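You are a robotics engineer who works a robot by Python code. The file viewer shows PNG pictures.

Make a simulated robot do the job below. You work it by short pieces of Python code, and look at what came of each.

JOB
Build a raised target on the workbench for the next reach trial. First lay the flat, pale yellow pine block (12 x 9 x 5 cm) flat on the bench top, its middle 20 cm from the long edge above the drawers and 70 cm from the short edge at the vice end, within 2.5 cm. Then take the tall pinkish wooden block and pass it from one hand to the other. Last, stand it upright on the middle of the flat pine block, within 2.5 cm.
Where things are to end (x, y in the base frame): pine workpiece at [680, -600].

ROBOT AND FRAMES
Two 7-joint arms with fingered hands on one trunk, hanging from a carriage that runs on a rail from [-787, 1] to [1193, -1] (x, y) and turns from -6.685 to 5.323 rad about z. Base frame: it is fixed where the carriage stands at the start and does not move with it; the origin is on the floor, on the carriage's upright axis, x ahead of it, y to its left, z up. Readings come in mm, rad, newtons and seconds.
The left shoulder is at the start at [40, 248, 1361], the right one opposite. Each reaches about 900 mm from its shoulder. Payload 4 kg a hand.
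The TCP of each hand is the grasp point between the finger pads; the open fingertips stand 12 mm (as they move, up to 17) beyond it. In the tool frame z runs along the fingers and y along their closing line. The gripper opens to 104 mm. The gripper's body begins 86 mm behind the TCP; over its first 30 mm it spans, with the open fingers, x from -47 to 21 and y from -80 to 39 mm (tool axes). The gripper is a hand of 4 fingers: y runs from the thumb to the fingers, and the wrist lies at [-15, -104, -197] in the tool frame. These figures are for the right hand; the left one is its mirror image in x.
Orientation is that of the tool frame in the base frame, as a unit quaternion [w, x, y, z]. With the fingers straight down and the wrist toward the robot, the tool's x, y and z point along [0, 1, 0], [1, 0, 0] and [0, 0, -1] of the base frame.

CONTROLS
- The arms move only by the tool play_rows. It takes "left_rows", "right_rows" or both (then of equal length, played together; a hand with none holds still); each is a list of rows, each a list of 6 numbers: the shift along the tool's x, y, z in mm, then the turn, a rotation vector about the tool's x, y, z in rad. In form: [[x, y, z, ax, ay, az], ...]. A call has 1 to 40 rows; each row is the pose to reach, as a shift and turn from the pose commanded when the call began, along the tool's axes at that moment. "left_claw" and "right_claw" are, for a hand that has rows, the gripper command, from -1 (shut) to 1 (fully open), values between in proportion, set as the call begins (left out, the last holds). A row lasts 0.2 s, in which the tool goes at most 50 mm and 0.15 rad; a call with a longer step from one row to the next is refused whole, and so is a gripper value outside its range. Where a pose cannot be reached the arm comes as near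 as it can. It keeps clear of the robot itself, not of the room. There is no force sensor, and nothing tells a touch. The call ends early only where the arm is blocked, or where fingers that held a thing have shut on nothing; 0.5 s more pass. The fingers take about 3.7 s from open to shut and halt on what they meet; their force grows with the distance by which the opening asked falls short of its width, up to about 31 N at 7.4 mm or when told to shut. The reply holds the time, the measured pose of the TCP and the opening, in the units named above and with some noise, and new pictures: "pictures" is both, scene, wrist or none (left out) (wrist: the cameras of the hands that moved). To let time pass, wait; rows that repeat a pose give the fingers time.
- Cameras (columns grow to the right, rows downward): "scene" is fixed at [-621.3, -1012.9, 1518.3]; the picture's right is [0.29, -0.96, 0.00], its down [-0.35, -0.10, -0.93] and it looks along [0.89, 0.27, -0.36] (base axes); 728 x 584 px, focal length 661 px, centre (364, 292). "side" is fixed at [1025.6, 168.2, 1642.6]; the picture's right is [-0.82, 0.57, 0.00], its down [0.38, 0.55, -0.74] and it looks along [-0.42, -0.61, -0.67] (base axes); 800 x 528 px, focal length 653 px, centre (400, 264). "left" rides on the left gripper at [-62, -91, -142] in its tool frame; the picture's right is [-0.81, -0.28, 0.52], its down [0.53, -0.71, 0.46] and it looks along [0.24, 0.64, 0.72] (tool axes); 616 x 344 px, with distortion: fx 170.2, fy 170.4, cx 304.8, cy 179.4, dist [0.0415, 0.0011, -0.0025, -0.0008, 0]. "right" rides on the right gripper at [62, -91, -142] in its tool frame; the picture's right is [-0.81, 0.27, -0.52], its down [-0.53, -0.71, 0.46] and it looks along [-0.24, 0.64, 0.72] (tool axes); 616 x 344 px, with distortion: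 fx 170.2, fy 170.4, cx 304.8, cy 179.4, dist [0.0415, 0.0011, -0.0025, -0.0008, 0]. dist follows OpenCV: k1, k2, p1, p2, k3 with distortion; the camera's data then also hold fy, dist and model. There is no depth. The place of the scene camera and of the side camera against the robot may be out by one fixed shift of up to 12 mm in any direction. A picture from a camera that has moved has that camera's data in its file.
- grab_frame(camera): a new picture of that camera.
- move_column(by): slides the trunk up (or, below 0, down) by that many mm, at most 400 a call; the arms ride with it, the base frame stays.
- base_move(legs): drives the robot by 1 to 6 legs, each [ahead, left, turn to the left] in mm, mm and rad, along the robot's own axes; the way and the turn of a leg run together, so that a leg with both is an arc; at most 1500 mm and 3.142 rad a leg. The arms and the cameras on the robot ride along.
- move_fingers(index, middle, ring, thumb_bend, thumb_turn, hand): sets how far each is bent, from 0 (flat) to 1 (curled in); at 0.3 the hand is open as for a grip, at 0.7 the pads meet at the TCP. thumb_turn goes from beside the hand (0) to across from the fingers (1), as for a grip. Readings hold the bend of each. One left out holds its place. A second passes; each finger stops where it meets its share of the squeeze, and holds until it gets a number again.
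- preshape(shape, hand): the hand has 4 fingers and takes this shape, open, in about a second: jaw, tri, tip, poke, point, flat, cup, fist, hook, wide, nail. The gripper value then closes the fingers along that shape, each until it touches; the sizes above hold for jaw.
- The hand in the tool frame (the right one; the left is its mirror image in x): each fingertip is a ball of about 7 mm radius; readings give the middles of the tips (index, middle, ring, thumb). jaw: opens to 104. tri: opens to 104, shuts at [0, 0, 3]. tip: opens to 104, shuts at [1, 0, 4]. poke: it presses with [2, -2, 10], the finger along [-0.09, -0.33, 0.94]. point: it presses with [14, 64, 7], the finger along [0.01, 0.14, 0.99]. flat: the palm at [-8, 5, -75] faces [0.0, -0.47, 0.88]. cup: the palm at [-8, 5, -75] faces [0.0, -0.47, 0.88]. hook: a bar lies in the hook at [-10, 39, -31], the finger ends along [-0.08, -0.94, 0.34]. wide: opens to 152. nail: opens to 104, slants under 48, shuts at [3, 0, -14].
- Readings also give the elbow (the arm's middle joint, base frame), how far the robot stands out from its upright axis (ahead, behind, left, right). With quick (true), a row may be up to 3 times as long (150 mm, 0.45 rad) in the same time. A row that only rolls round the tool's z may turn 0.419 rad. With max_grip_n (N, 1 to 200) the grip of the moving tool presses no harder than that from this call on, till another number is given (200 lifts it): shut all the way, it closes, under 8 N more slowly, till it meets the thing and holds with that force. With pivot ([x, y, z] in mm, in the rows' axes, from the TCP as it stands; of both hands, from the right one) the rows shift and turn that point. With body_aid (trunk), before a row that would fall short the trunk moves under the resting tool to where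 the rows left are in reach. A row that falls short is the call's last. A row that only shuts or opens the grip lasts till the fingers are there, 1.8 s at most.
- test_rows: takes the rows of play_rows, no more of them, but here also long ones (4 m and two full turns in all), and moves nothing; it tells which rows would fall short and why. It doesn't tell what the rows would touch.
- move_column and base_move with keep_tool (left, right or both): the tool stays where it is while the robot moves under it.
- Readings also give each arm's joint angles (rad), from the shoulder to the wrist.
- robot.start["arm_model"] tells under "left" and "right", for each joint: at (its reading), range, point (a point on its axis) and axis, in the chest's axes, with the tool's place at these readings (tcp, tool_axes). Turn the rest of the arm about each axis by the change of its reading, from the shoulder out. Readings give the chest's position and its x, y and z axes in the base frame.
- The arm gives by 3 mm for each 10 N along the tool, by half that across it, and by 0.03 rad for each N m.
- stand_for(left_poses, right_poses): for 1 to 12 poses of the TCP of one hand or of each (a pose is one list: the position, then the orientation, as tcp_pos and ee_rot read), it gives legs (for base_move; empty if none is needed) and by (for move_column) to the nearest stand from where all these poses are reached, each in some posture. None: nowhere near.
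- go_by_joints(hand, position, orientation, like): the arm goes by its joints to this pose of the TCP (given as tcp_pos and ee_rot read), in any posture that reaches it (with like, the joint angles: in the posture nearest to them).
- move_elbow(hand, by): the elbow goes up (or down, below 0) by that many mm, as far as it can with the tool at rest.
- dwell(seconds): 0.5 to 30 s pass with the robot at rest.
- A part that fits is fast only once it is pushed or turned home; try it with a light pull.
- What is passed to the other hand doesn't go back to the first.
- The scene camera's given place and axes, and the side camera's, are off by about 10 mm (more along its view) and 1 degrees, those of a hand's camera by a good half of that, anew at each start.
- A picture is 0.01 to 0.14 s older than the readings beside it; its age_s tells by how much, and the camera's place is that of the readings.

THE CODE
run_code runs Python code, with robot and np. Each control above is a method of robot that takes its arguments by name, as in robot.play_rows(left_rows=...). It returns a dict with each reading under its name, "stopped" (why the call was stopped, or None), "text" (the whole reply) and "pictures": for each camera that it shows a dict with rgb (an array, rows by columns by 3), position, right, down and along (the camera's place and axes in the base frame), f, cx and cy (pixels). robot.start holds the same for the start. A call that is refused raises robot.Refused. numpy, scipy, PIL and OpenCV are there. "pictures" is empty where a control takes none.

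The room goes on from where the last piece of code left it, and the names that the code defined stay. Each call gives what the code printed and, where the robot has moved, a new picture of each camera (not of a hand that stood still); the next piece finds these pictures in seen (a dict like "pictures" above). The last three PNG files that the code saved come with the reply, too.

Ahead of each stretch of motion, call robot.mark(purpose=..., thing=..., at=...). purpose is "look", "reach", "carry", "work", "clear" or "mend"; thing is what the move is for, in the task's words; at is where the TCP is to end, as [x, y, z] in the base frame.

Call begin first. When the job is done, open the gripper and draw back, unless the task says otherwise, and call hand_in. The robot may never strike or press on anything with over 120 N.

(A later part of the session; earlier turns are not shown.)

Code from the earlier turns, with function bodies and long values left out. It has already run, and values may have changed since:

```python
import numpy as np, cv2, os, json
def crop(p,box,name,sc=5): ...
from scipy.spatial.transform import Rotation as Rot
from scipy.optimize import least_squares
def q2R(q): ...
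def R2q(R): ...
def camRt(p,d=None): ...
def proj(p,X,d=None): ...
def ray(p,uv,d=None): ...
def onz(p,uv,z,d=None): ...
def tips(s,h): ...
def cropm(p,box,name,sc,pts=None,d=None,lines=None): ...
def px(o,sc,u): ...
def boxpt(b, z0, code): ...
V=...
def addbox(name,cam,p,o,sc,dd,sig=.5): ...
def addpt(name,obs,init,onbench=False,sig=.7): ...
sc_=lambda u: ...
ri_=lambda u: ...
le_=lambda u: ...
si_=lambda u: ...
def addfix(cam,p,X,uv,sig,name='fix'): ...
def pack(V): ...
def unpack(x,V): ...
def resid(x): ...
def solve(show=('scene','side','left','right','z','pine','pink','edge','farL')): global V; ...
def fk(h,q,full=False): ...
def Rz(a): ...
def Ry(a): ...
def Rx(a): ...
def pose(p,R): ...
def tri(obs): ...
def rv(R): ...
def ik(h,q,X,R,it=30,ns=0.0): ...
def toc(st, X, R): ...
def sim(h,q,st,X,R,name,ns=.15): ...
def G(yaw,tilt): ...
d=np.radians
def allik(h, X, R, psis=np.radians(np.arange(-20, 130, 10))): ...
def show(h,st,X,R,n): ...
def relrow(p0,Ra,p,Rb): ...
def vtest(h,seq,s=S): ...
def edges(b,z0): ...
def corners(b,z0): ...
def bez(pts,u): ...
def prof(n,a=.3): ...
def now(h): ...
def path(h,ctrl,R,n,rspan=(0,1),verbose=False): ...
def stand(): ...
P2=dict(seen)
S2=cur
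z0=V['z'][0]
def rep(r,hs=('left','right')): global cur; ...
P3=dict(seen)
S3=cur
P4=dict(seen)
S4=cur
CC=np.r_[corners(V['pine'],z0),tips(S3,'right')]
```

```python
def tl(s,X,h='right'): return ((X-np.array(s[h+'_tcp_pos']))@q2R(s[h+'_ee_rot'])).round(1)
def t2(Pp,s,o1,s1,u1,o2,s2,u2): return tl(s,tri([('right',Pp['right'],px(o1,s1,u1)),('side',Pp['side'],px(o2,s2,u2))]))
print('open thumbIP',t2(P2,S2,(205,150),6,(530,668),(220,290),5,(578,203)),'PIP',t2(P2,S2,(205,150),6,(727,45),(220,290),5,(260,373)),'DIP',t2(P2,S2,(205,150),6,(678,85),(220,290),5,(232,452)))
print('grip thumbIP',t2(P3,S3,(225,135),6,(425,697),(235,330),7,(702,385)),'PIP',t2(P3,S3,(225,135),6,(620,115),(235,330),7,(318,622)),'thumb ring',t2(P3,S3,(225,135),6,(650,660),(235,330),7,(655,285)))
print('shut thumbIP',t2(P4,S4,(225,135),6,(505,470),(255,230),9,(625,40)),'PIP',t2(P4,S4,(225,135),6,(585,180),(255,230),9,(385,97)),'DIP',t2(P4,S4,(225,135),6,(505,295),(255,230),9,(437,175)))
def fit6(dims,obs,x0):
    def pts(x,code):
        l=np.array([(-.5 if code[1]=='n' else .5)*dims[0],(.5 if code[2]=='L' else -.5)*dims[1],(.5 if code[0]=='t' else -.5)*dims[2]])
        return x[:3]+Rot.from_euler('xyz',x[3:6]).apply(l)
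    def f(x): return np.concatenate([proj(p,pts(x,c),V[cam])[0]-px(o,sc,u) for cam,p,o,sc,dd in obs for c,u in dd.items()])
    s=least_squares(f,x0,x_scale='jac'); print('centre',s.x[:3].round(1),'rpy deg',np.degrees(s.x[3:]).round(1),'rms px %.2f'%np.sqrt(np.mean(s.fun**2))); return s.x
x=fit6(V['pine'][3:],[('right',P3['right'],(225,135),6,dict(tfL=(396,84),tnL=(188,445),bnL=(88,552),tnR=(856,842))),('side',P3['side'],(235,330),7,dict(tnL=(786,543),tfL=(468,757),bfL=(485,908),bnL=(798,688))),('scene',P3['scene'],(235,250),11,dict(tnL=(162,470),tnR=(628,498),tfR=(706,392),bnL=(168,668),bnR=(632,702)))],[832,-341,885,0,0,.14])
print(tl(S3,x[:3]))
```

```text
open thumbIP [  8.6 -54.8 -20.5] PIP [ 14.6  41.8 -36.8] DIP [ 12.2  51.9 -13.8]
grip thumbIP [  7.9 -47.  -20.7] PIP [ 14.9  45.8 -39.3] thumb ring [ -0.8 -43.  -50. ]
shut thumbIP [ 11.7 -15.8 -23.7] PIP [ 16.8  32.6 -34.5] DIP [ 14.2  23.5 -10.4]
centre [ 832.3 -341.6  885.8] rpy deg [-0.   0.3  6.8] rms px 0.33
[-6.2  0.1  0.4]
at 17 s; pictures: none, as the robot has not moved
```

```python
b=V['pine2']; Rp=G(b[2],0); gp=np.r_[b[:2],891]+4*Rp[:,0]
robot.mark(purpose='mend',thing='flat pine block',at=gp.round().tolist())
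p0,_=now('right')
rep(robot.play_rows(right_rows=path('right',[p0+[5,5,14],gp+[0,0,58],gp+[0,0,46]],Rp,13),right_claw=1),['right'])
if cur['stopped'] is None and cur['right_grip_width']>98:
    rep(robot.play_rows(right_rows=path('right',[gp],Rp,4)),['right'])
    if cur['stopped'] is None:
        rep(robot.play_rows(right_rows=[[0]*6],right_claw=-1,max_grip_n=12),['right'])
```

```text
right len 40 max step 4.1 mm 0.016 rad
stopped: None clock 20.4 base [302.3, 4.1, -0.36] [306.1, -1.2, 1361.6]
  right_tcp_pos [703.5, -565.2, 938.1]
  right_ee_rot [0.0, 0.65, 0.76, -0.001]
  right_grip_width 102.3
  right_bend [0.31, 0.3, 0.3, 0.3, 0.98]
  right_fingertips [[6.3, 56.8, 3.0], [-10.4, 59.4, 4.0], [-27.9, 59.1, 0.2], [0.2, -59.4, 2.1]]
  right_joint angles [0.384, 0.929, -0.496, 1.471, 1.225, -0.883, -0.401]
  right_elbow [260.0, -516.4, 1179.9]
  right joints allow a turn about the tool's z of [3.316, -1.571]
right len 47 max step 15.7 mm 0.001 rad
stopped: None clock 21.6 base [302.3, 4.1, -0.36] [306.1, -1.2, 1361.6]
  right_tcp_pos [705.3, -566.4, 889.7]
  right_ee_rot [-0.001, 0.651, 0.759, 0.001]
  right_grip_width 102.3
  right_bend [0.31, 0.3, 0.3, 0.3, 0.98]
  right_fingertips [[6.3, 56.8, 3.0], [-10.4, 59.4, 4.0], [-27.9, 59.1, 0.2], [0.2, -59.4, 2.1]]
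  right_joint angles [0.375, 0.857, -0.52, 1.354, 1.223, -0.815, -0.49]
  right_elbow [273.0, -504.3, 1163.1]
  right joints allow a turn about the tool's z of [3.142, -1.222]
stopped: None clock 23.5 base [302.3, 4.1, -0.36] [306.1, -1.2, 1361.6]
  right_tcp_pos [705.3, -566.5, 890.2]
  right_ee_rot [0.0, 0.651, 0.759, -0.001]
  right_grip_width 76.3
  right_bend [0.37, 0.42, 0.42, 0.43, 0.99]
  right_fingertips [[5.6, 48.6, 6.7], [-11.4, 43.3, 4.5], [-28.0, 44.2, 0.3], [0.1, -41.9, 3.2]]
  right_joint angles [0.375, 0.857, -0.52, 1.356, 1.222, -0.817, -0.489]
  right_elbow [273.0, -504.3, 1163.1]
  right joints allow a turn about the tool's z of [3.142, -1.222]
at 24 s; pictures: scene, right, side
```

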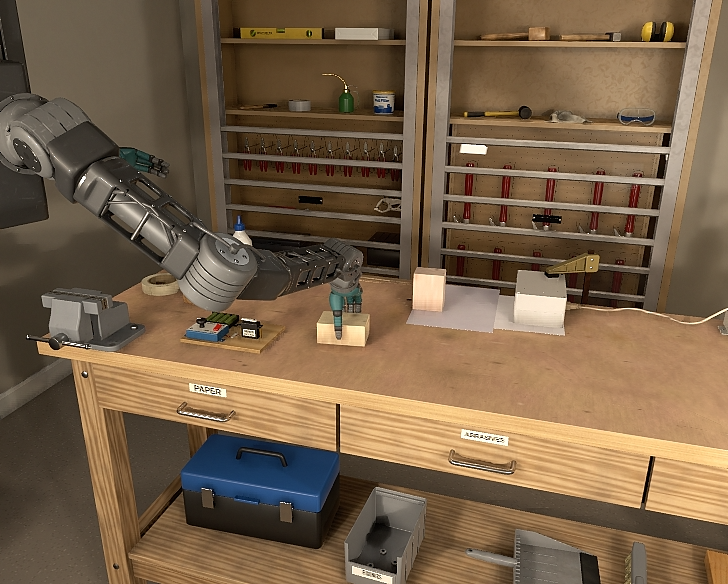

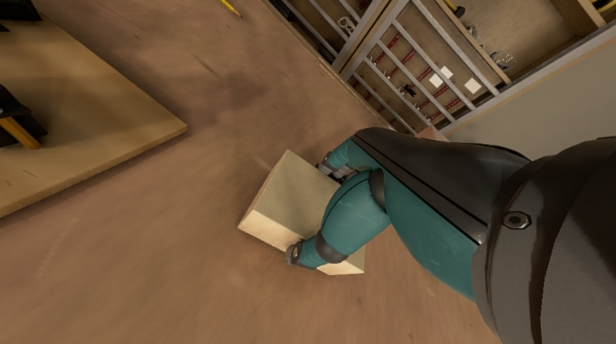

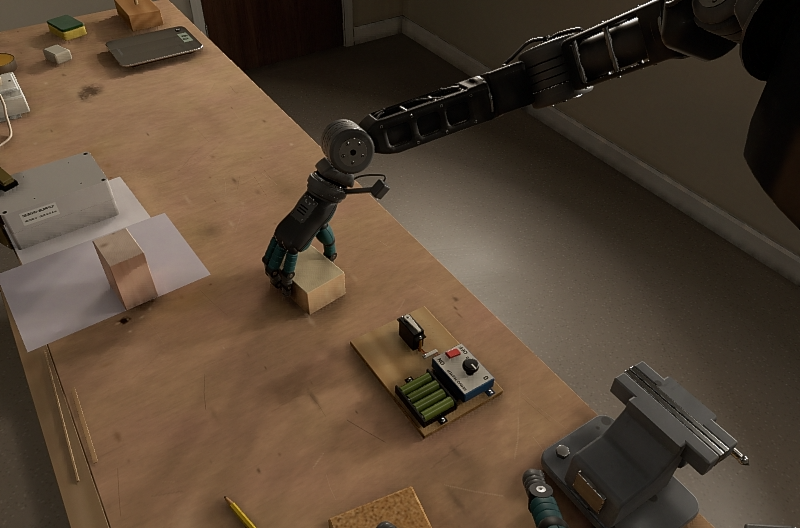

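```python
g=robot.grab_frame(camera='right'); print(g['text'])
CC=np.r_[corners(V['pine2'],V['z'][0]),tips(cur,'right')]
cropm(g['pictures']['right'],(225,135,385,290),'a.png',6,CC,V['right'])
cropm(seen['side'],(250,205,360,325),'b.png',8,CC,V['side'])
```

```text
taken
at 24 s; pictures: a.png, b.png
```

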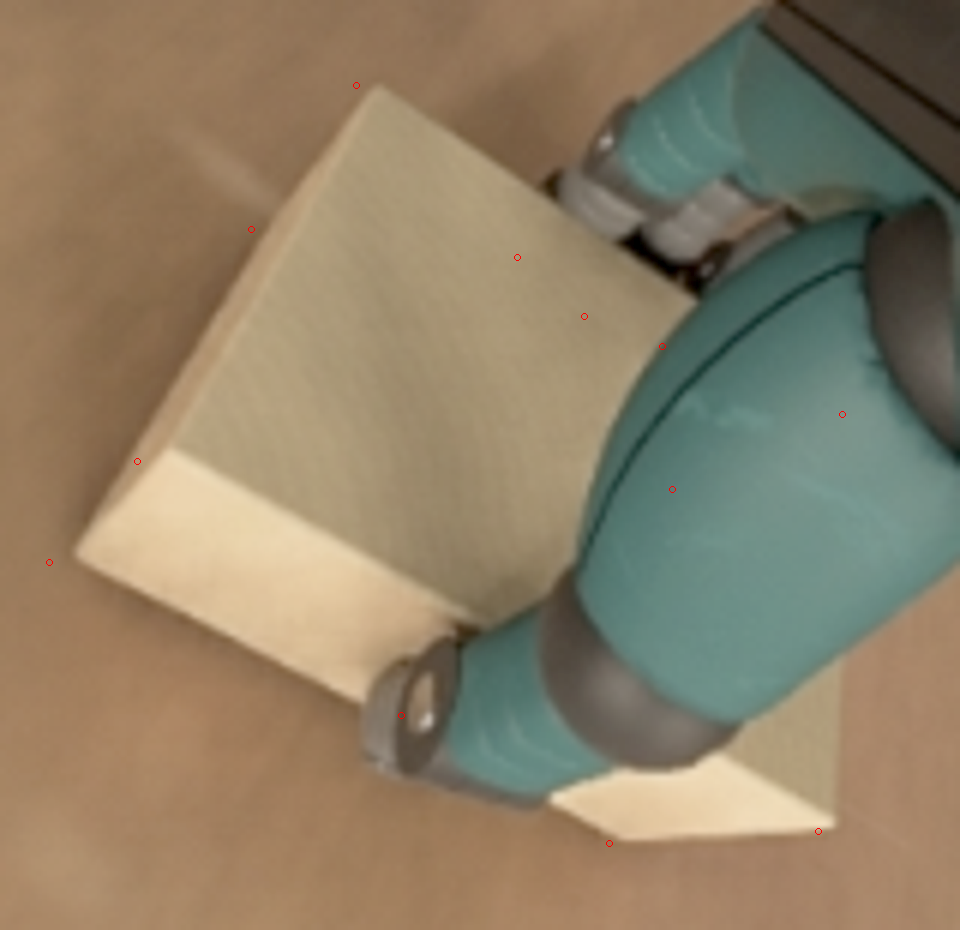

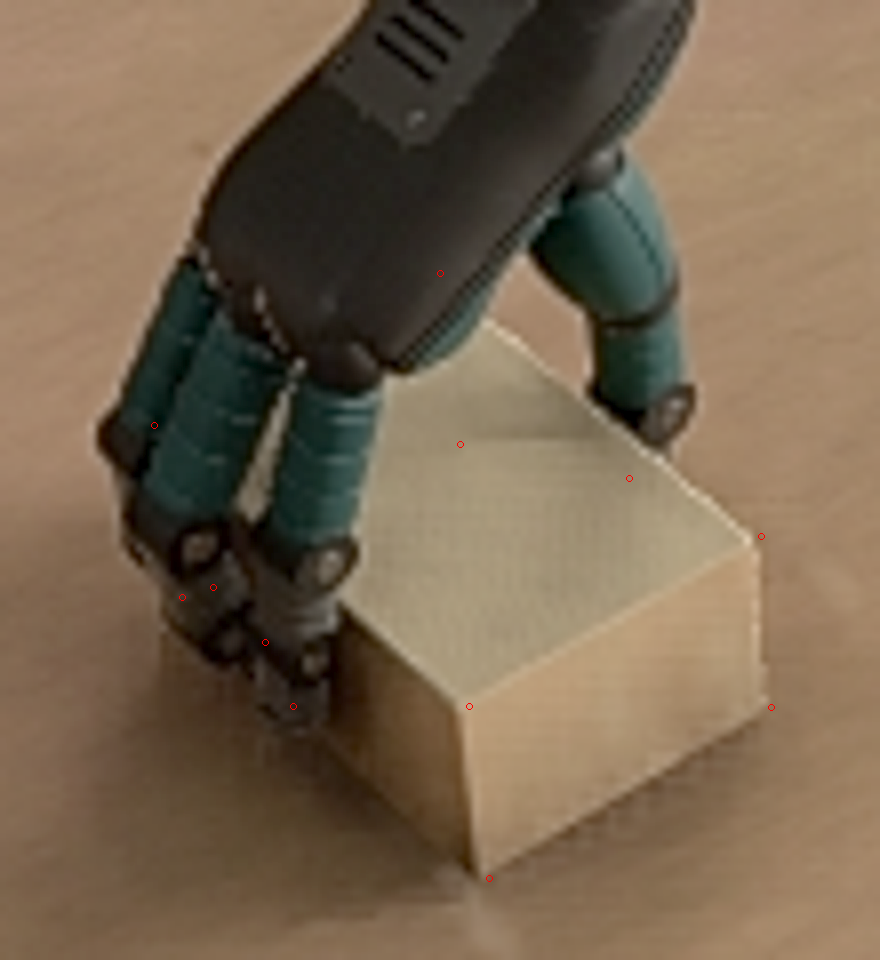

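```python
S5=cur; P5=dict(seen); P5['right']=g['pictures']['right']
x=fit6(V['pine'][3:],[('right',P5['right'],(225,135),6,dict(tfL=(378,85),tnL=(176,447),bnL=(74,553),tnR=(835,827),bnR=(622,841))),('side',P5['side'],(250,205),8,dict(tnL=(753,537),tfL=(460,706),bfL=(481,880),bnL=(765,700)))],[705,-569,885,0,0,.15])
cin=tl(S5,x[:3]); print(cin)
p0,Ra=now('right'); pine_in=(corners(np.r_[x[:2],x[5],V['pine'][3:]],V['z'][0])-p0)@Ra
Rt=Rz(-x[5])@Ra; tp=np.array([680,-600,0])-Rt@cin*[1,1,0]+[0,0,p0[2]]; print(tp)
robot.mark(purpose='carry',thing='flat pine block',at=tp.round().tolist())
rep(robot.play_rows(right_rows=path('right',[p0+[0,0,16],tp+[0,0,16],tp+[0,0,7]],Rt,7,(.15,.9)),pictures='both'),['right'])
p1,R1=now('right'); CC=np.r_[p1+pine_in@R1.T,tips(cur,'right')]
cropm(cur['pictures']['right'],(225,135,385,290),'a.png',6,CC,V['right'])
cropm(cur['pictures']['scene'],(305,285,395,365),'b.png',10,CC,V['scene'])
```

```text
centre [ 707.6 -570.9  886. ] rpy deg [0.8 1.2 8.6] rms px 0.66
[-4.7  1.6  4.2]
[ 678.3920532  -595.29940763  890.2       ]
right len 48 max step 9.1 mm 0.038 rad
stopped: None clock 25.3 base [302.3, 4.1, -0.36] [306.0, -1.0, 1361.6]
  right_tcp_pos [678.6, -594.5, 897.8]
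  right_ee_rot [-0.001, 0.708, 0.707, 0.001]
  right_grip_width 76.8
  right_bend [0.35, 0.43, 0.43, 0.44, 0.99]
  right_fingertips [[6.1, 50.4, 4.8], [-11.2, 42.4, 4.3], [-27.8, 42.3, 0.4], [0.0, -42.7, 2.8]]
  right_joint angles [0.286, 0.937, -0.466, 1.426, 1.166, -0.768, -0.3]
  right_elbow [244.2, -513.8, 1174.4]
  right joints allow a turn about the tool's z of [3.142, -1.396]
at 25 s; pictures: scene, right, side, a.png, b.png
```

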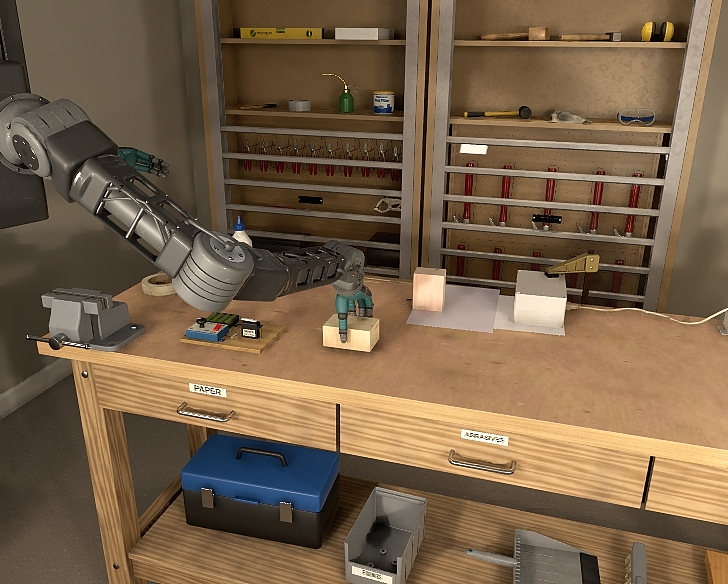

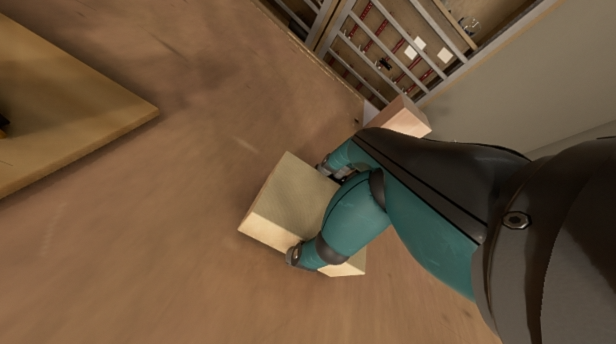

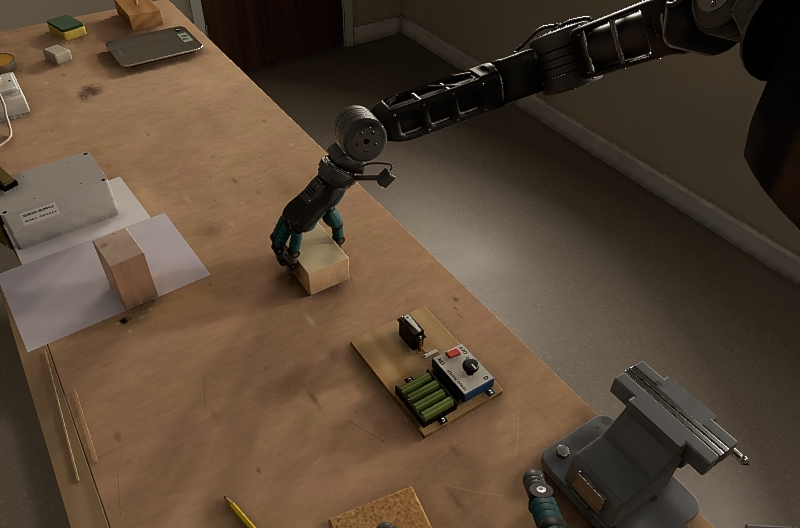

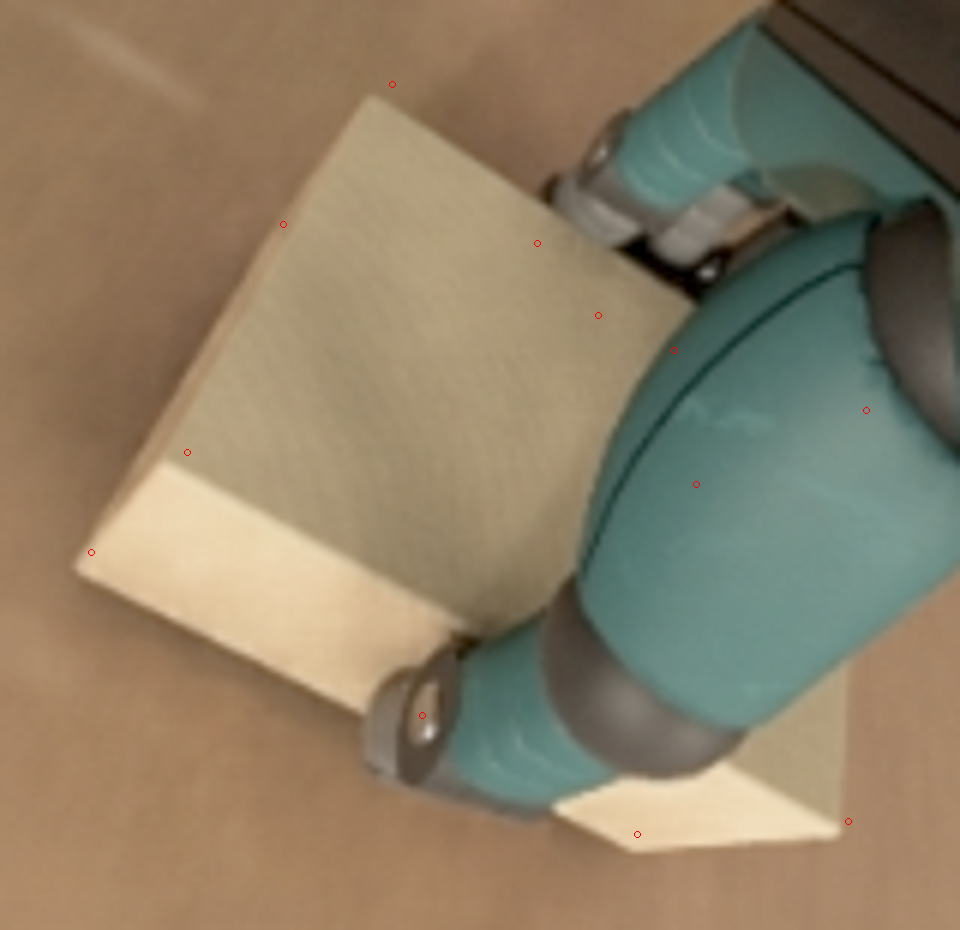

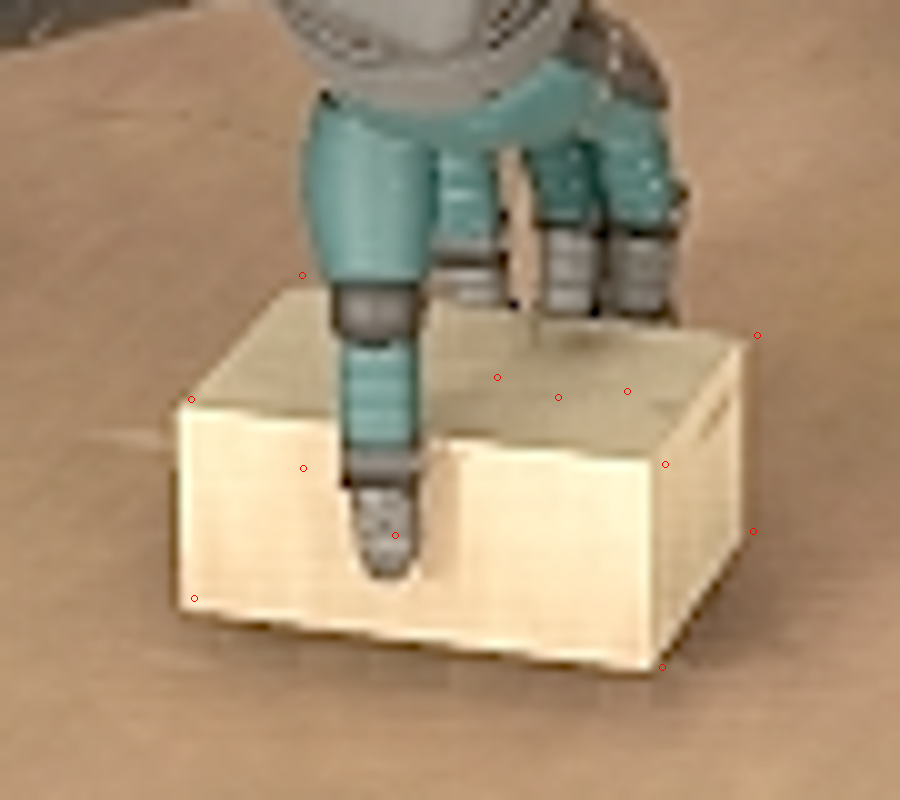

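```python
rep(robot.play_rows(right_rows=path('right',[[679,-595.5,890.3]],Rt,3)),['right'])
robot.mark(purpose='clear',thing='flat pine block',at=[679,-690,1040])
rep(robot.play_rows(right_rows=[[0]*6],right_claw=1),['right'])
if cur['right_grip_width']>96:
    p0,Ra=now('right')
    rows=path('right',[p0+[0,0,90],p0+[0,-10,150],[679,-700,1045]],G(V['pink'][2],0),9,(.3,1))
    t=robot.test_rows(right_rows=rows)['text']; print(t)
    if t.startswith('every'): rep(robot.play_rows(right_rows=rows),['right'])
```

```text
right len 8 max step 3.4 mm 0.003 rad
stopped: None clock 26.3 base [302.3, 4.1, -0.36] [306.1, -1.1, 1361.6]
  right_tcp_pos [679.2, -594.7, 889.9]
  right_ee_rot [0.002, 0.704, 0.71, -0.001]
  right_grip_width 76.8
  right_bend [0.35, 0.43, 0.43, 0.44, 0.99]
  right_fingertips [[6.1, 50.4, 4.8], [-11.2, 42.4, 4.3], [-27.8, 42.3, 0.4], [0.0, -42.7, 2.8]]
  right_joint angles [0.29, 0.925, -0.473, 1.407, 1.164, -0.756, -0.325]
  right_elbow [248.1, -510.4, 1170.9]
  right joints allow a turn about the tool's z of [2.967, -1.396]
stopped: None clock 27.6 base [302.3, 4.1, -0.36] [306.1, -1.1, 1361.6]
  right_tcp_pos [678.8, -594.9, 889.9]
  right_ee_rot [0.002, 0.705, 0.71, -0.001]
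  right_grip_width 102.7
  right_bend [0.32, 0.3, 0.3, 0.3, 0.98]
  right_fingertips [[6.4, 56.2, 4.2], [-10.8, 59.4, 4.1], [-28.6, 59.7, 0.0], [0.4, -59.4, 2.0]]
  right_joint angles [0.288, 0.925, -0.473, 1.408, 1.162, -0.756, -0.323]
  right_elbow [248.1, -510.4, 1170.9]
  right joints allow a turn about the tool's z of [2.967, -1.396]
right len 216 max step 32.1 mm 0.015 rad
every row is in reach
right fingertips at the last pose, as now bent (base frame): [[736.0, -690.0, 1040.0], [740.0, -707.0, 1040.0], [742.0, -724.0, 1044.0], [620.0, -705.0, 1042.0]]
stopped: None clock 30.0 base [302.3, 4.1, -0.36] [306.1, -1.2, 1361.6]
  right_tcp_pos [678.8, -700.4, 1044.8]
  right_ee_rot [-0.002, 0.681, 0.732, 0.001]
  right_grip_width 102.8
  right_bend [0.32, 0.3, 0.3, 0.3, 0.98]
  right_fingertips [[6.4, 56.2, 4.2], [-10.8, 59.4, 4.1], [-28.6, 59.7, 0.0], [0.4, -59.4, 2.0]]
  right_joint angles [0.574, 1.019, -0.368, 1.234, 1.4, -1.112, -0.602]
  right_elbow [272.2, -542.7, 1224.0]
  right joints allow a turn about the tool's z of [2.967, -0.873]
at 30 s; pictures: scene, right, side
```

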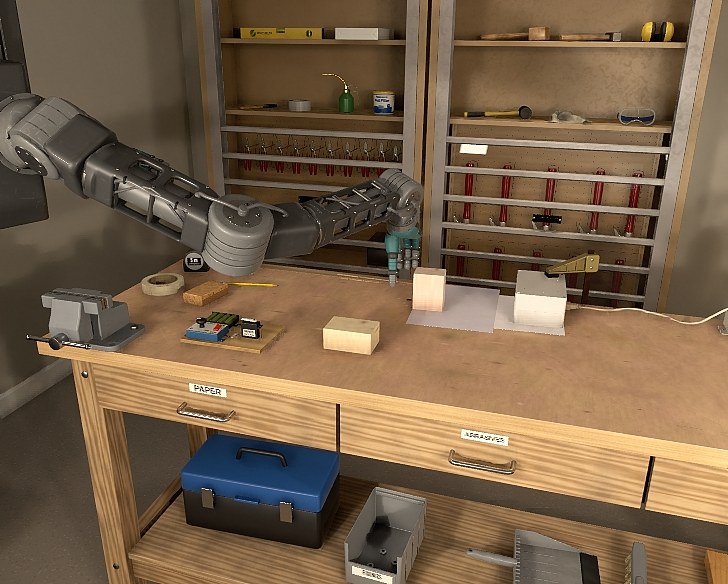

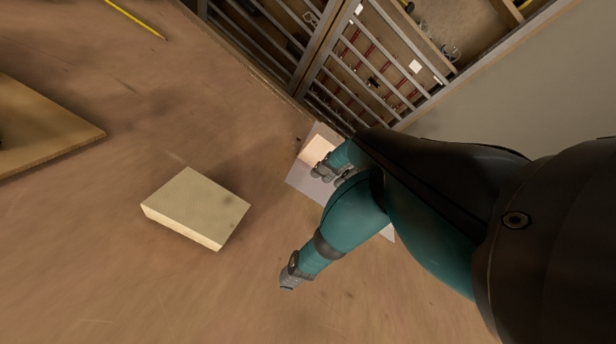

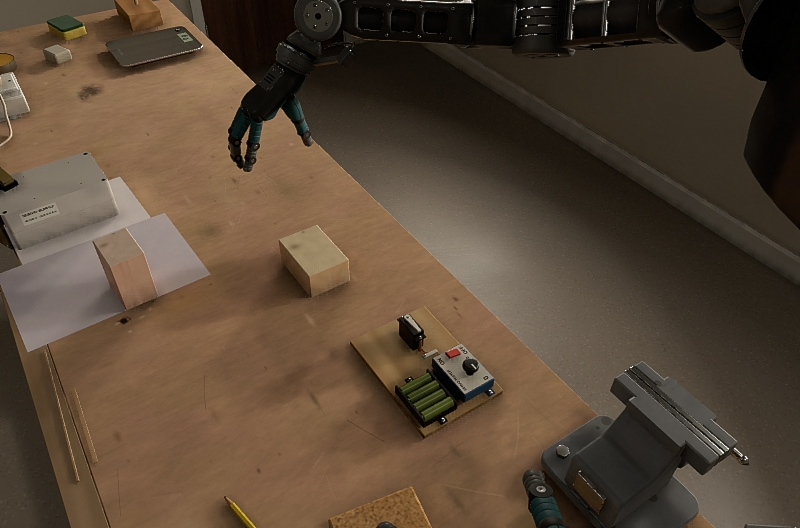

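```python
P6=dict(seen); S6=cur
CC=corners(np.r_[680,-600,0,V['pine'][3:]],V['z'][0])
cropm(P6['scene'],(310,300,390,365),'a.png',11,CC,V['scene'])
cropm(P6['side'],(265,212,365,307),'b.png',9,CC,V['side'])
cropm(P6['right'],(130,155,260,260),'c.png',7,CC,V['right'])
print('wall',onz(P6['scene'],(0,419),0,V['scene']),onz(P6['scene'],(70,375),0,V['scene']))
```

```text
wall [1246.37643402 1140.5908536     0.        ] [1657.87695602 1125.91695411    0.        ]
at 30 s; pictures: a.png, b.png, c.png
```

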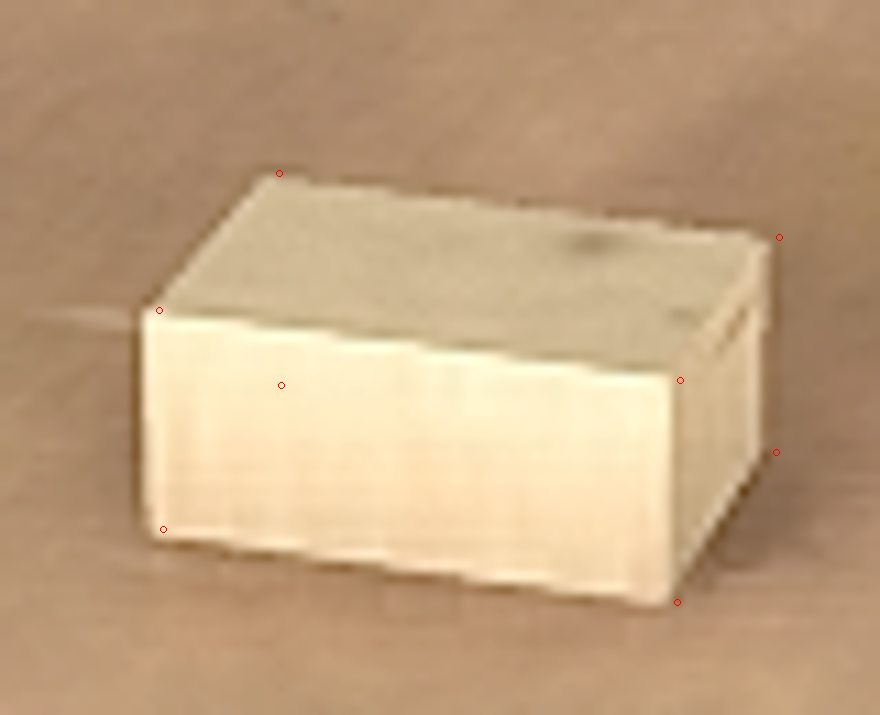

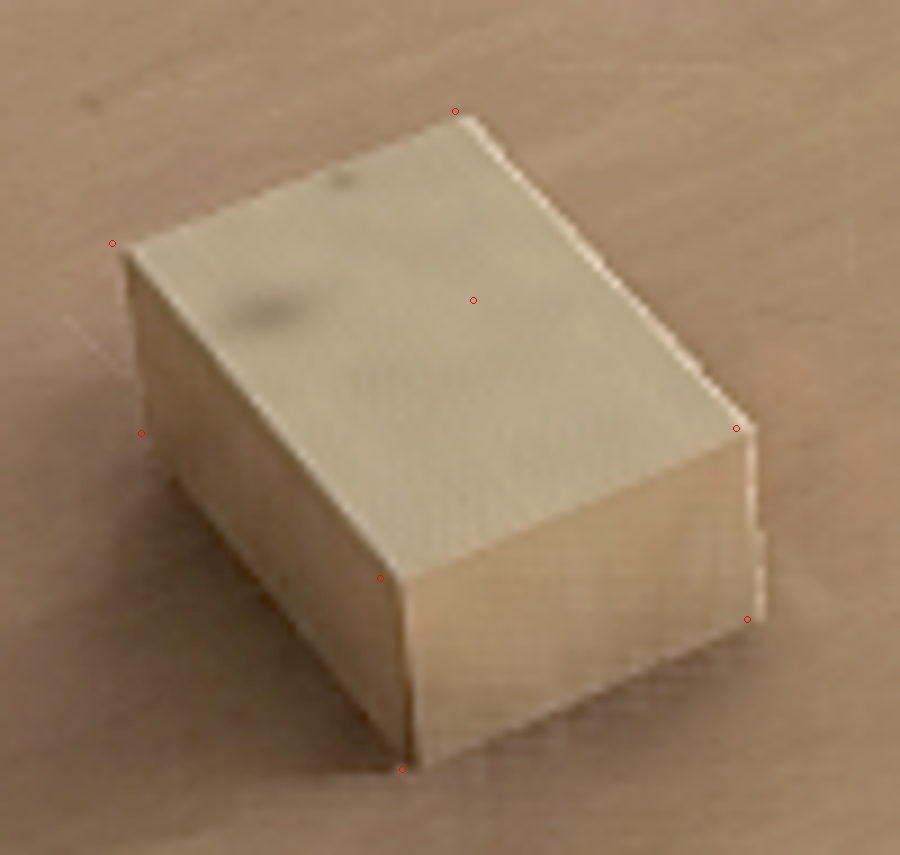

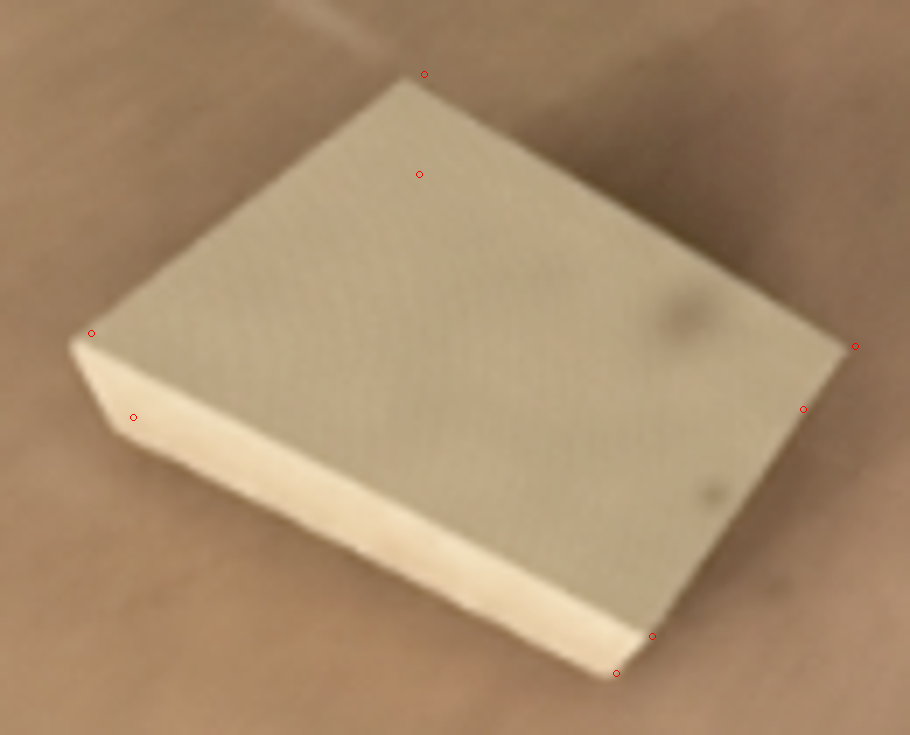

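```python
V['pine3']=np.array([678,-599,0,74,110,49.])
addbox('pine3','scene',P6['scene'],(310,300),11,dict(tnL=(143,310),tnR=(673,379),tfR=(770,238),tfL=(266,174),bnL=(148,535),bnR=(668,606)))
addbox('pine3','side',P6['side'],(265,212),9,dict(tnR=(466,114),tnL=(753,427),tfL=(399,580),tfR=(122,251),bnL=(765,619),bfL=(418,772)))
addbox('pine3','right',P6['right'],(130,155),7,dict(tfL=(406,76),tnL=(69,340),bnL=(114,429),tnR=(648,636),bnR=(610,681),tfR=(851,348)))
solve(('scene','side','left','right','z','pine3','pink','edge'))
b=V['pink']; Rk=G(b[2],0); gk=np.r_[b[:2],V['z'][0]+b[5]-19]+4*Rk[:,0]
robot.mark(purpose='reach',thing='tall pinkish block',at=gk.round().tolist())
D=272
rep(robot.base_move(legs=[[D*np.cos(.36),D*np.sin(.36),0]]))
```

```text
scene [ 2.415  1.091  6.465  0.001 -0.001 -0.008] +- [2.952 2.687 2.694 0.002 0.002 0.001]
side [ 3.717 -1.126  5.424 -0.007 -0.005 -0.021] +- [2.209 2.076 1.896 0.002 0.002 0.002]
left [ 5.447 -3.133  0.108 -0.    -0.005  0.006] +- [1.947 1.747 1.764 0.003 0.003 0.002]
right [-0.296 -1.835  3.485 -0.008 -0.009  0.004] +- [0.93  1.134 1.056 0.002 0.001 0.002]
z [860.637] +- [1.049]
pine3 [ 678.46  -598.592    0.012   74.062  110.141   49.354] +- [0.934 0.829 0.004 0.5   0.519 0.53 ]
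pink [ 955.688 -719.014    0.076   53.423   75.571   96.967] +- [1.201 1.287 0.007 0.62  0.641 0.542]
edge [482.198  99.165  -0.001] +- [1.458 1.414 0.002]
rms 0.7747744948457281
side pinebfR [-0.6 -2.8]
scene farL [ 2.3 -1.8]
right farL [-3.2  0.6]
side pine2bfR [-0.2 -1.2]
stopped: None clock 32.2 base [576.3, -1.8, -0.36] [577.0, -1.7, 1359.8]
  left_tcp_pos [1124.0, 2.2, 1188.9]
  left_ee_rot [0.367, 0.631, 0.523, -0.44]
  left_grip_width 103.9
  left_bend [0.3, 0.3, 0.3, 0.3, 0.97]
  left_fingertips [[-6.1, 57.6, 3.0], [10.9, 59.2, 4.7], [27.7, 59.8, 0.2], [0.2, -59.1, 2.2]]
  left_joint angles [-0.059, 0.955, -0.033, 2.161, 1.374, -0.567, 0.97]
  left_elbow [816.4, 457.9, 1170.1]
  right_tcp_pos [947.0, -702.1, 1043.6]
  right_ee_rot [-0.001, 0.683, 0.73, 0.001]
  right_grip_width 102.8
  right_bend [0.32, 0.3, 0.3, 0.3, 0.98]
  right_fingertips [[6.4, 56.2, 4.2], [-10.8, 59.4, 4.1], [-28.6, 59.7, 0.0], [0.4, -59.4, 2.0]]
  right_joint angles [0.574, 1.018, -0.37, 1.234, 1.398, -1.112, -0.6]
  right_elbow [547.3, -544.1, 1225.2]
at 32 s; pictures: scene, right, left, side
```

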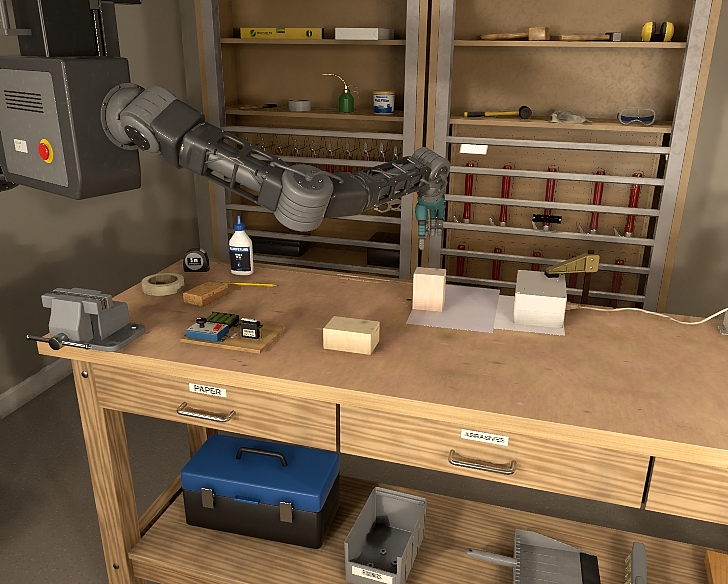

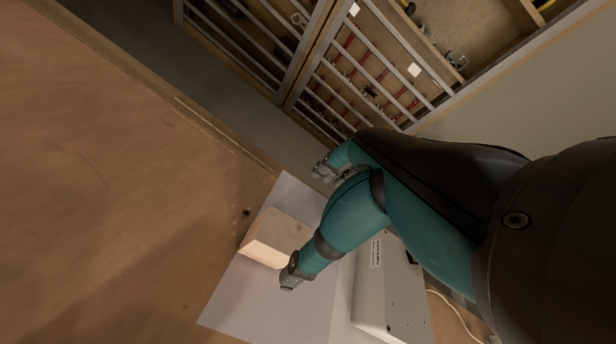

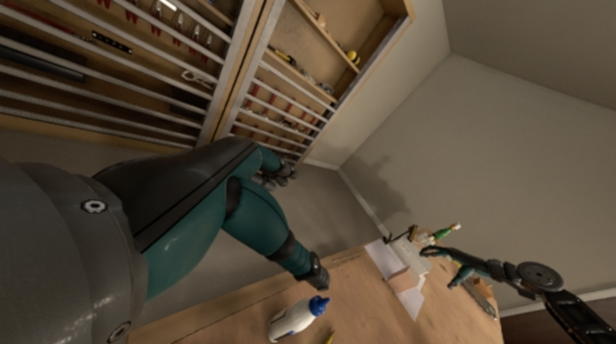

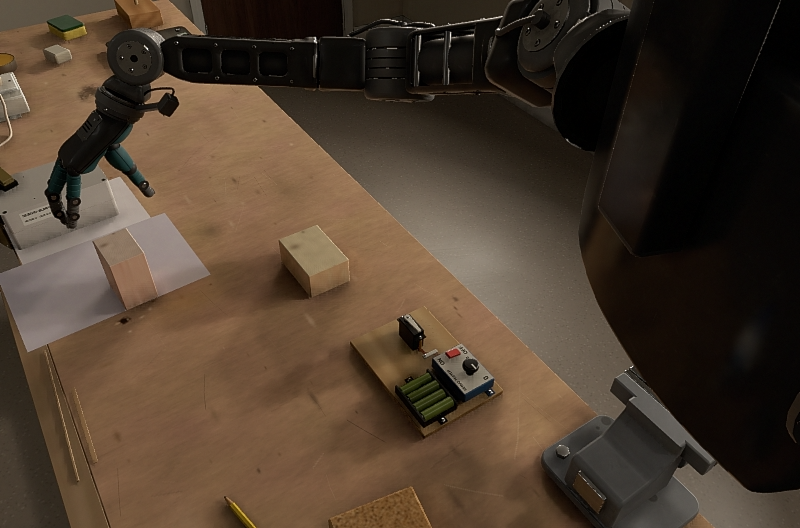

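```python
P7=dict(seen); S7=cur
CC=np.r_[corners(V['pink'],V['z'][0]),tips(cur,'right')]
cropm(P7['right'],(225,150,365,300),'a.png',6,CC,V['right'])
cropm(P7['side'],(35,150,185,320),'b.png',6,CC,V['side'])
s1=stand(); s2=(s1[0],-1.38,s1[2])
H=np.array([760,-570,1030.]); hc=d(-65)
show('right',s1,H+[0,0,35],G(hc,0),'hand s1');show('right',s2,H+[0,0,35],G(hc,0),'hand s2')
show('left',s2,H,G(hc,d(70)),'left hand');show('left',s2,[692,-599,952],G(d(-90),d(70)),'set')
print(vtest('right',[(s1,gk,Rk),(s1,gk+[0,0,60],Rk),(s1,H+[0,0,35],G(hc,0))]+[((s1[0],a,s1[2]),H+[0,0,35],G(hc,0)) for a in(-.6,-.9,-1.15,-1.38)],cur)['text'])
```

```text
hand s1 [ 372. -469. -295.]
       0 m 0.13 [-0.02 -0.01  0.57  2.38 -0.12 -1.72  0.15]
      25 m 0.13 [-0.23  0.35  0.48  2.38  0.13 -1.72  0.54]
      50 m 0.13 [-0.45  0.72  0.46  2.38  0.37 -1.62  0.92]
      50 m 0.09 [-0.45  0.72  0.46  2.38 -2.77  1.62 -2.22]
      75 m 0.13 [-0.79  1.09  0.6   2.38  0.55 -1.45  1.27]
      75 m 0.13 [-0.79  1.09  0.6   2.38 -2.59  1.45 -1.87]
hand s2 [ 594.   72. -295.]
       0 m 0.09 [ 0.55 -0.31 -0.46  1.46 -0.18 -1.47  0.26]
      25 m 0.34 [ 0.73 -0.06 -0.75  1.46  0.13 -1.48  0.55]
      50 m 0.52 [ 0.96  0.12 -1.07  1.46  0.43 -1.4   0.82]
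      50 m 0.15 [ 0.96  0.12 -1.07  1.46 -2.72  1.4  -2.33]
      75 m 0.62 [ 1.25  0.22 -1.44  1.46  0.7  -1.25  1.06]
      75 m 0.42 [ 1.25  0.22 -1.44  1.46 -2.44  1.25 -2.08]
     100 m 0.60 [ 1.56  0.2  -1.82  1.46  0.95 -1.04  1.27]
     100 m 0.60 [ 1.56  0.2  -1.82  1.46 -2.19  1.04 -1.88]
left hand [ 594.   72. -330.]
       0 m 0.40 [ 0.08 -0.   -0.04  1.7   0.9  -0.78  0.43]
       0 m 0.29 [ 0.08 -0.   -0.04  1.7  -2.24  0.78 -2.71]
      25 m 0.73 [ 0.14  0.33 -0.33  1.7   0.95 -0.52  0.75]
      25 m 0.61 [ 0.14  0.33 -0.33  1.7  -2.19  0.52 -2.39]
      50 m 0.81 [ 0.33  0.63 -0.69  1.7   0.75 -0.28  1.29]
      50 m 0.47 [ 0.33  0.63 -0.69  1.7  -2.39  0.28 -1.85]
      75 m 0.27 [ 0.7   0.83 -1.22  1.7  -0.36 -0.19  2.73]
      75 m 0.08 [ 0.7   0.83 -1.22  1.7   2.78  0.19 -0.41]
     100 m 0.34 [ 1.2   0.83 -1.87  1.7  -0.92 -0.4  -2.67]
     100 m 0.64 [ 1.2   0.83 -1.87  1.7   2.23  0.4   0.48]
set [ 610.   -1. -408.]
       0 m 0.37 [ 0.42 -0.03 -0.08  1.04  1.31 -0.99 -0.17]
       0 m 0.03 [ 0.42 -0.03 -0.08  1.04 -1.83  0.99  2.97]
      25 m 0.58 [ 0.47  0.18 -0.46  1.04  1.69 -0.79 -0.15]
      25 m 0.01 [ 0.47  0.18 -0.46  1.04 -1.46  0.79  2.99]
      50 m 0.70 [ 0.62  0.36 -0.87  1.04  2.16 -0.59 -0.26]
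      50 m 0.12 [ 0.62  0.36 -0.87  1.04 -0.98  0.59  2.88]
      75 m 0.03 [ 0.83  0.46 -1.33  1.04  2.83 -0.46 -0.59]
      75 m 0.45 [ 0.83  0.46 -1.33  1.04 -0.31  0.46  2.55]
     100 m 0.20 [ 1.09  0.46 -1.82  1.04 -2.66 -0.48 -1.05]
     100 m 0.75 [ 1.09  0.46 -1.82  1.04  0.48  0.48  2.09]
every row is in reach
right fingertips at the last pose, as now bent (base frame): [[1215.0, -148.0, 1061.0], [1216.0, -165.0, 1061.0], [1215.0, -182.0, 1065.0], [1099.0, -140.0, 1063.0]]
at 32 s; pictures: scene, side, a.png, b.png
```

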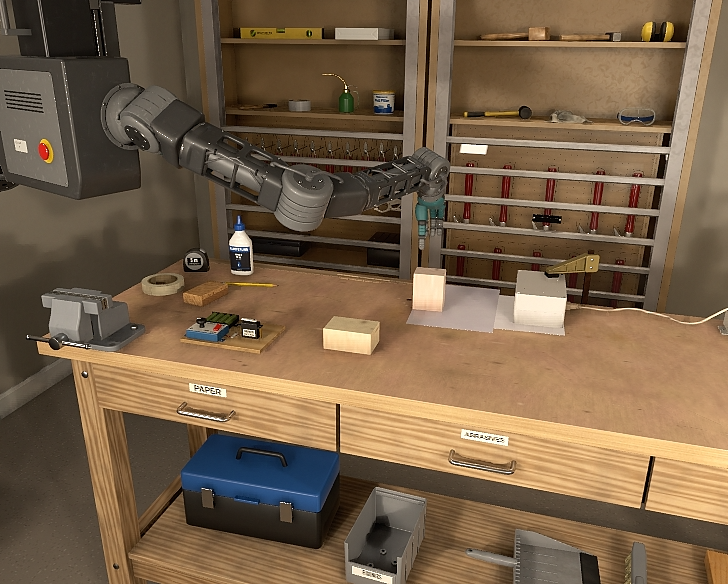

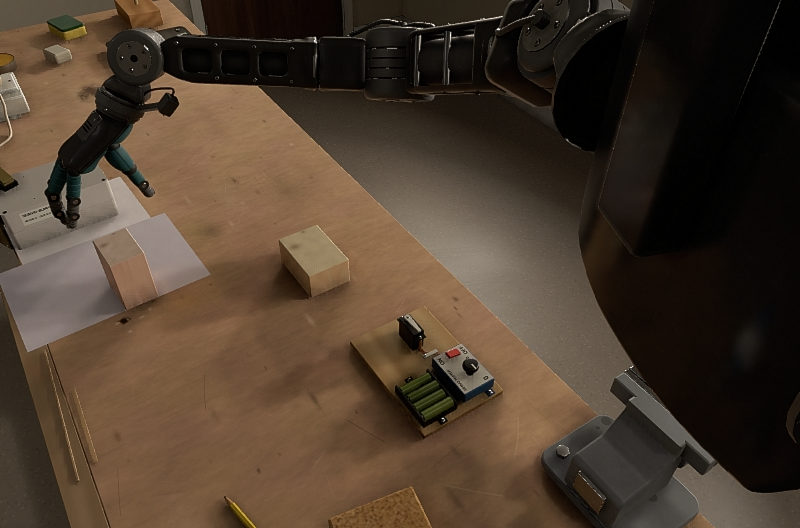

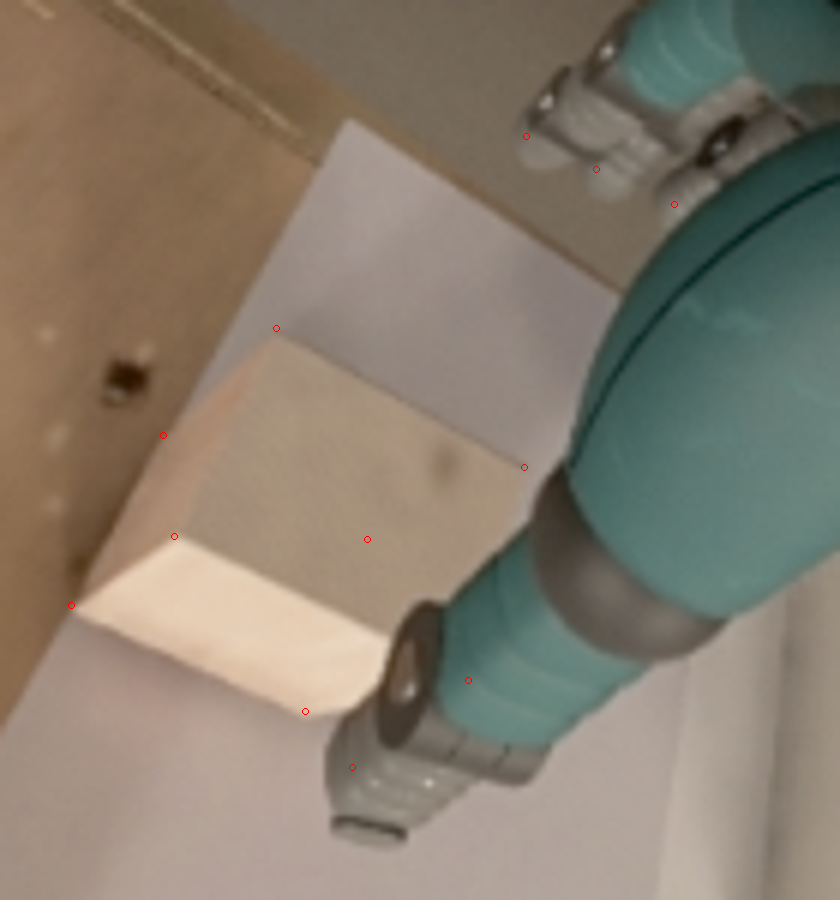

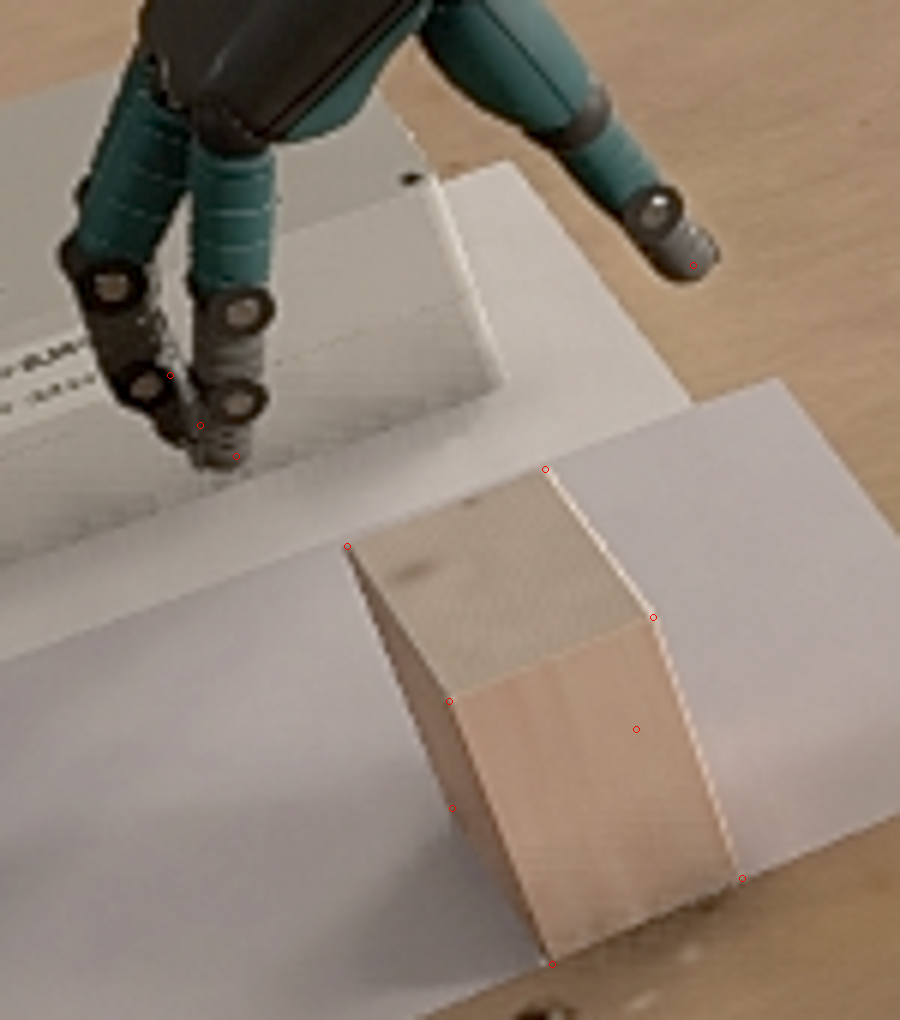

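```python
addbox('pink','right',P7['right'],(225,150),6,dict(tfL=(277,332),tnL=(176,538),bnL=(73,610),bnR=(306,718),tfR=(526,469)))
solve(('z','pink','pine3'))
b=V['pink']; Rk=G(b[2],0); gk=np.r_[b[:2],V['z'][0]+b[5]-20]+5*Rk[:,0]
rep(robot.play_rows(right_rows=path('right',[gk+[0,0,80],gk+[0,0,50],gk],Rk,6,(0,.5)),right_claw=0.55,max_grip_n=10),['right'])
if cur['stopped'] is None:
    rep(robot.play_rows(right_rows=[[0]*6],right_claw=-1,max_grip_n=10,pictures='both'),['right'])
CC=np.r_[corners(V['pink'],V['z'][0]),tips(cur,'right')]
P8={c:robot.grab_frame(camera=c)['pictures'][c] for c in('right','side','scene')}; S8=cur
cropm(P8['right'],(235,140,385,290),'a.png',6,CC,V['right'])
cropm(P8['side'],(55,170,185,320),'b.png',7,CC,V['side'])
```

```text
z [860.659] +- [0.988]
pink [ 955.388 -719.612    0.075   53.481   75.528   96.983] +- [0.991 0.93  0.005 0.493 0.511 0.503]
pine3 [ 678.514 -598.813    0.012   73.965  110.091   49.373] +- [0.872 0.78  0.004 0.491 0.512 0.519]
rms 0.7703892032464987
side pinebfR [-0.6 -2.8]
scene farL [ 2.4 -1.9]
right farL [-3.1  0.6]
side pine2bfR [-0.2 -1.1]
right len 108 max step 24.2 mm 0.004 rad
stopped: None clock 33.9 base [578.7, -1.9, -0.364] [577.3, -1.8, 1359.8]
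  right_tcp_pos [955.7, -716.7, 939.1]
  right_ee_rot [-0.001, 0.68, 0.734, 0.001]
  right_grip_width 84.1
  right_bend [0.35, 0.39, 0.39, 0.4, 0.99]
  right_fingertips [[6.0, 49.6, 4.4], [-10.4, 47.1, 4.3], [-27.8, 47.4, -0.4], [0.2, -47.1, 3.5]]
  right_joint angles [0.595, 0.845, -0.393, 0.93, 1.388, -0.997, -0.852]
  right_elbow [582.3, -520.0, 1189.8]
  right joints allow a turn about the tool's z of [2.443, -0.349]
stopped: None clock 35.6 base [578.6, -1.9, -0.364] [577.3, -1.7, 1359.8]
  right_tcp_pos [955.6, -716.7, 939.3]
  right_ee_rot [-0.001, 0.68, 0.733, 0.001]
  right_grip_width 61.6
  right_bend [0.38, 0.48, 0.46, 0.51, 1.0]
  right_fingertips [[6.4, 45.8, 6.0], [-11.5, 35.2, 3.1], [-28.6, 38.4, -0.1], [1.3, -29.8, 2.9]]
  right_joint angles [0.595, 0.846, -0.393, 0.932, 1.388, -0.997, -0.85]
  right_elbow [582.3, -520.0, 1189.8]
  right joints allow a turn about the tool's z of [2.443, -0.349]
at 36 s; pictures: scene, right, side, a.png, b.png
```

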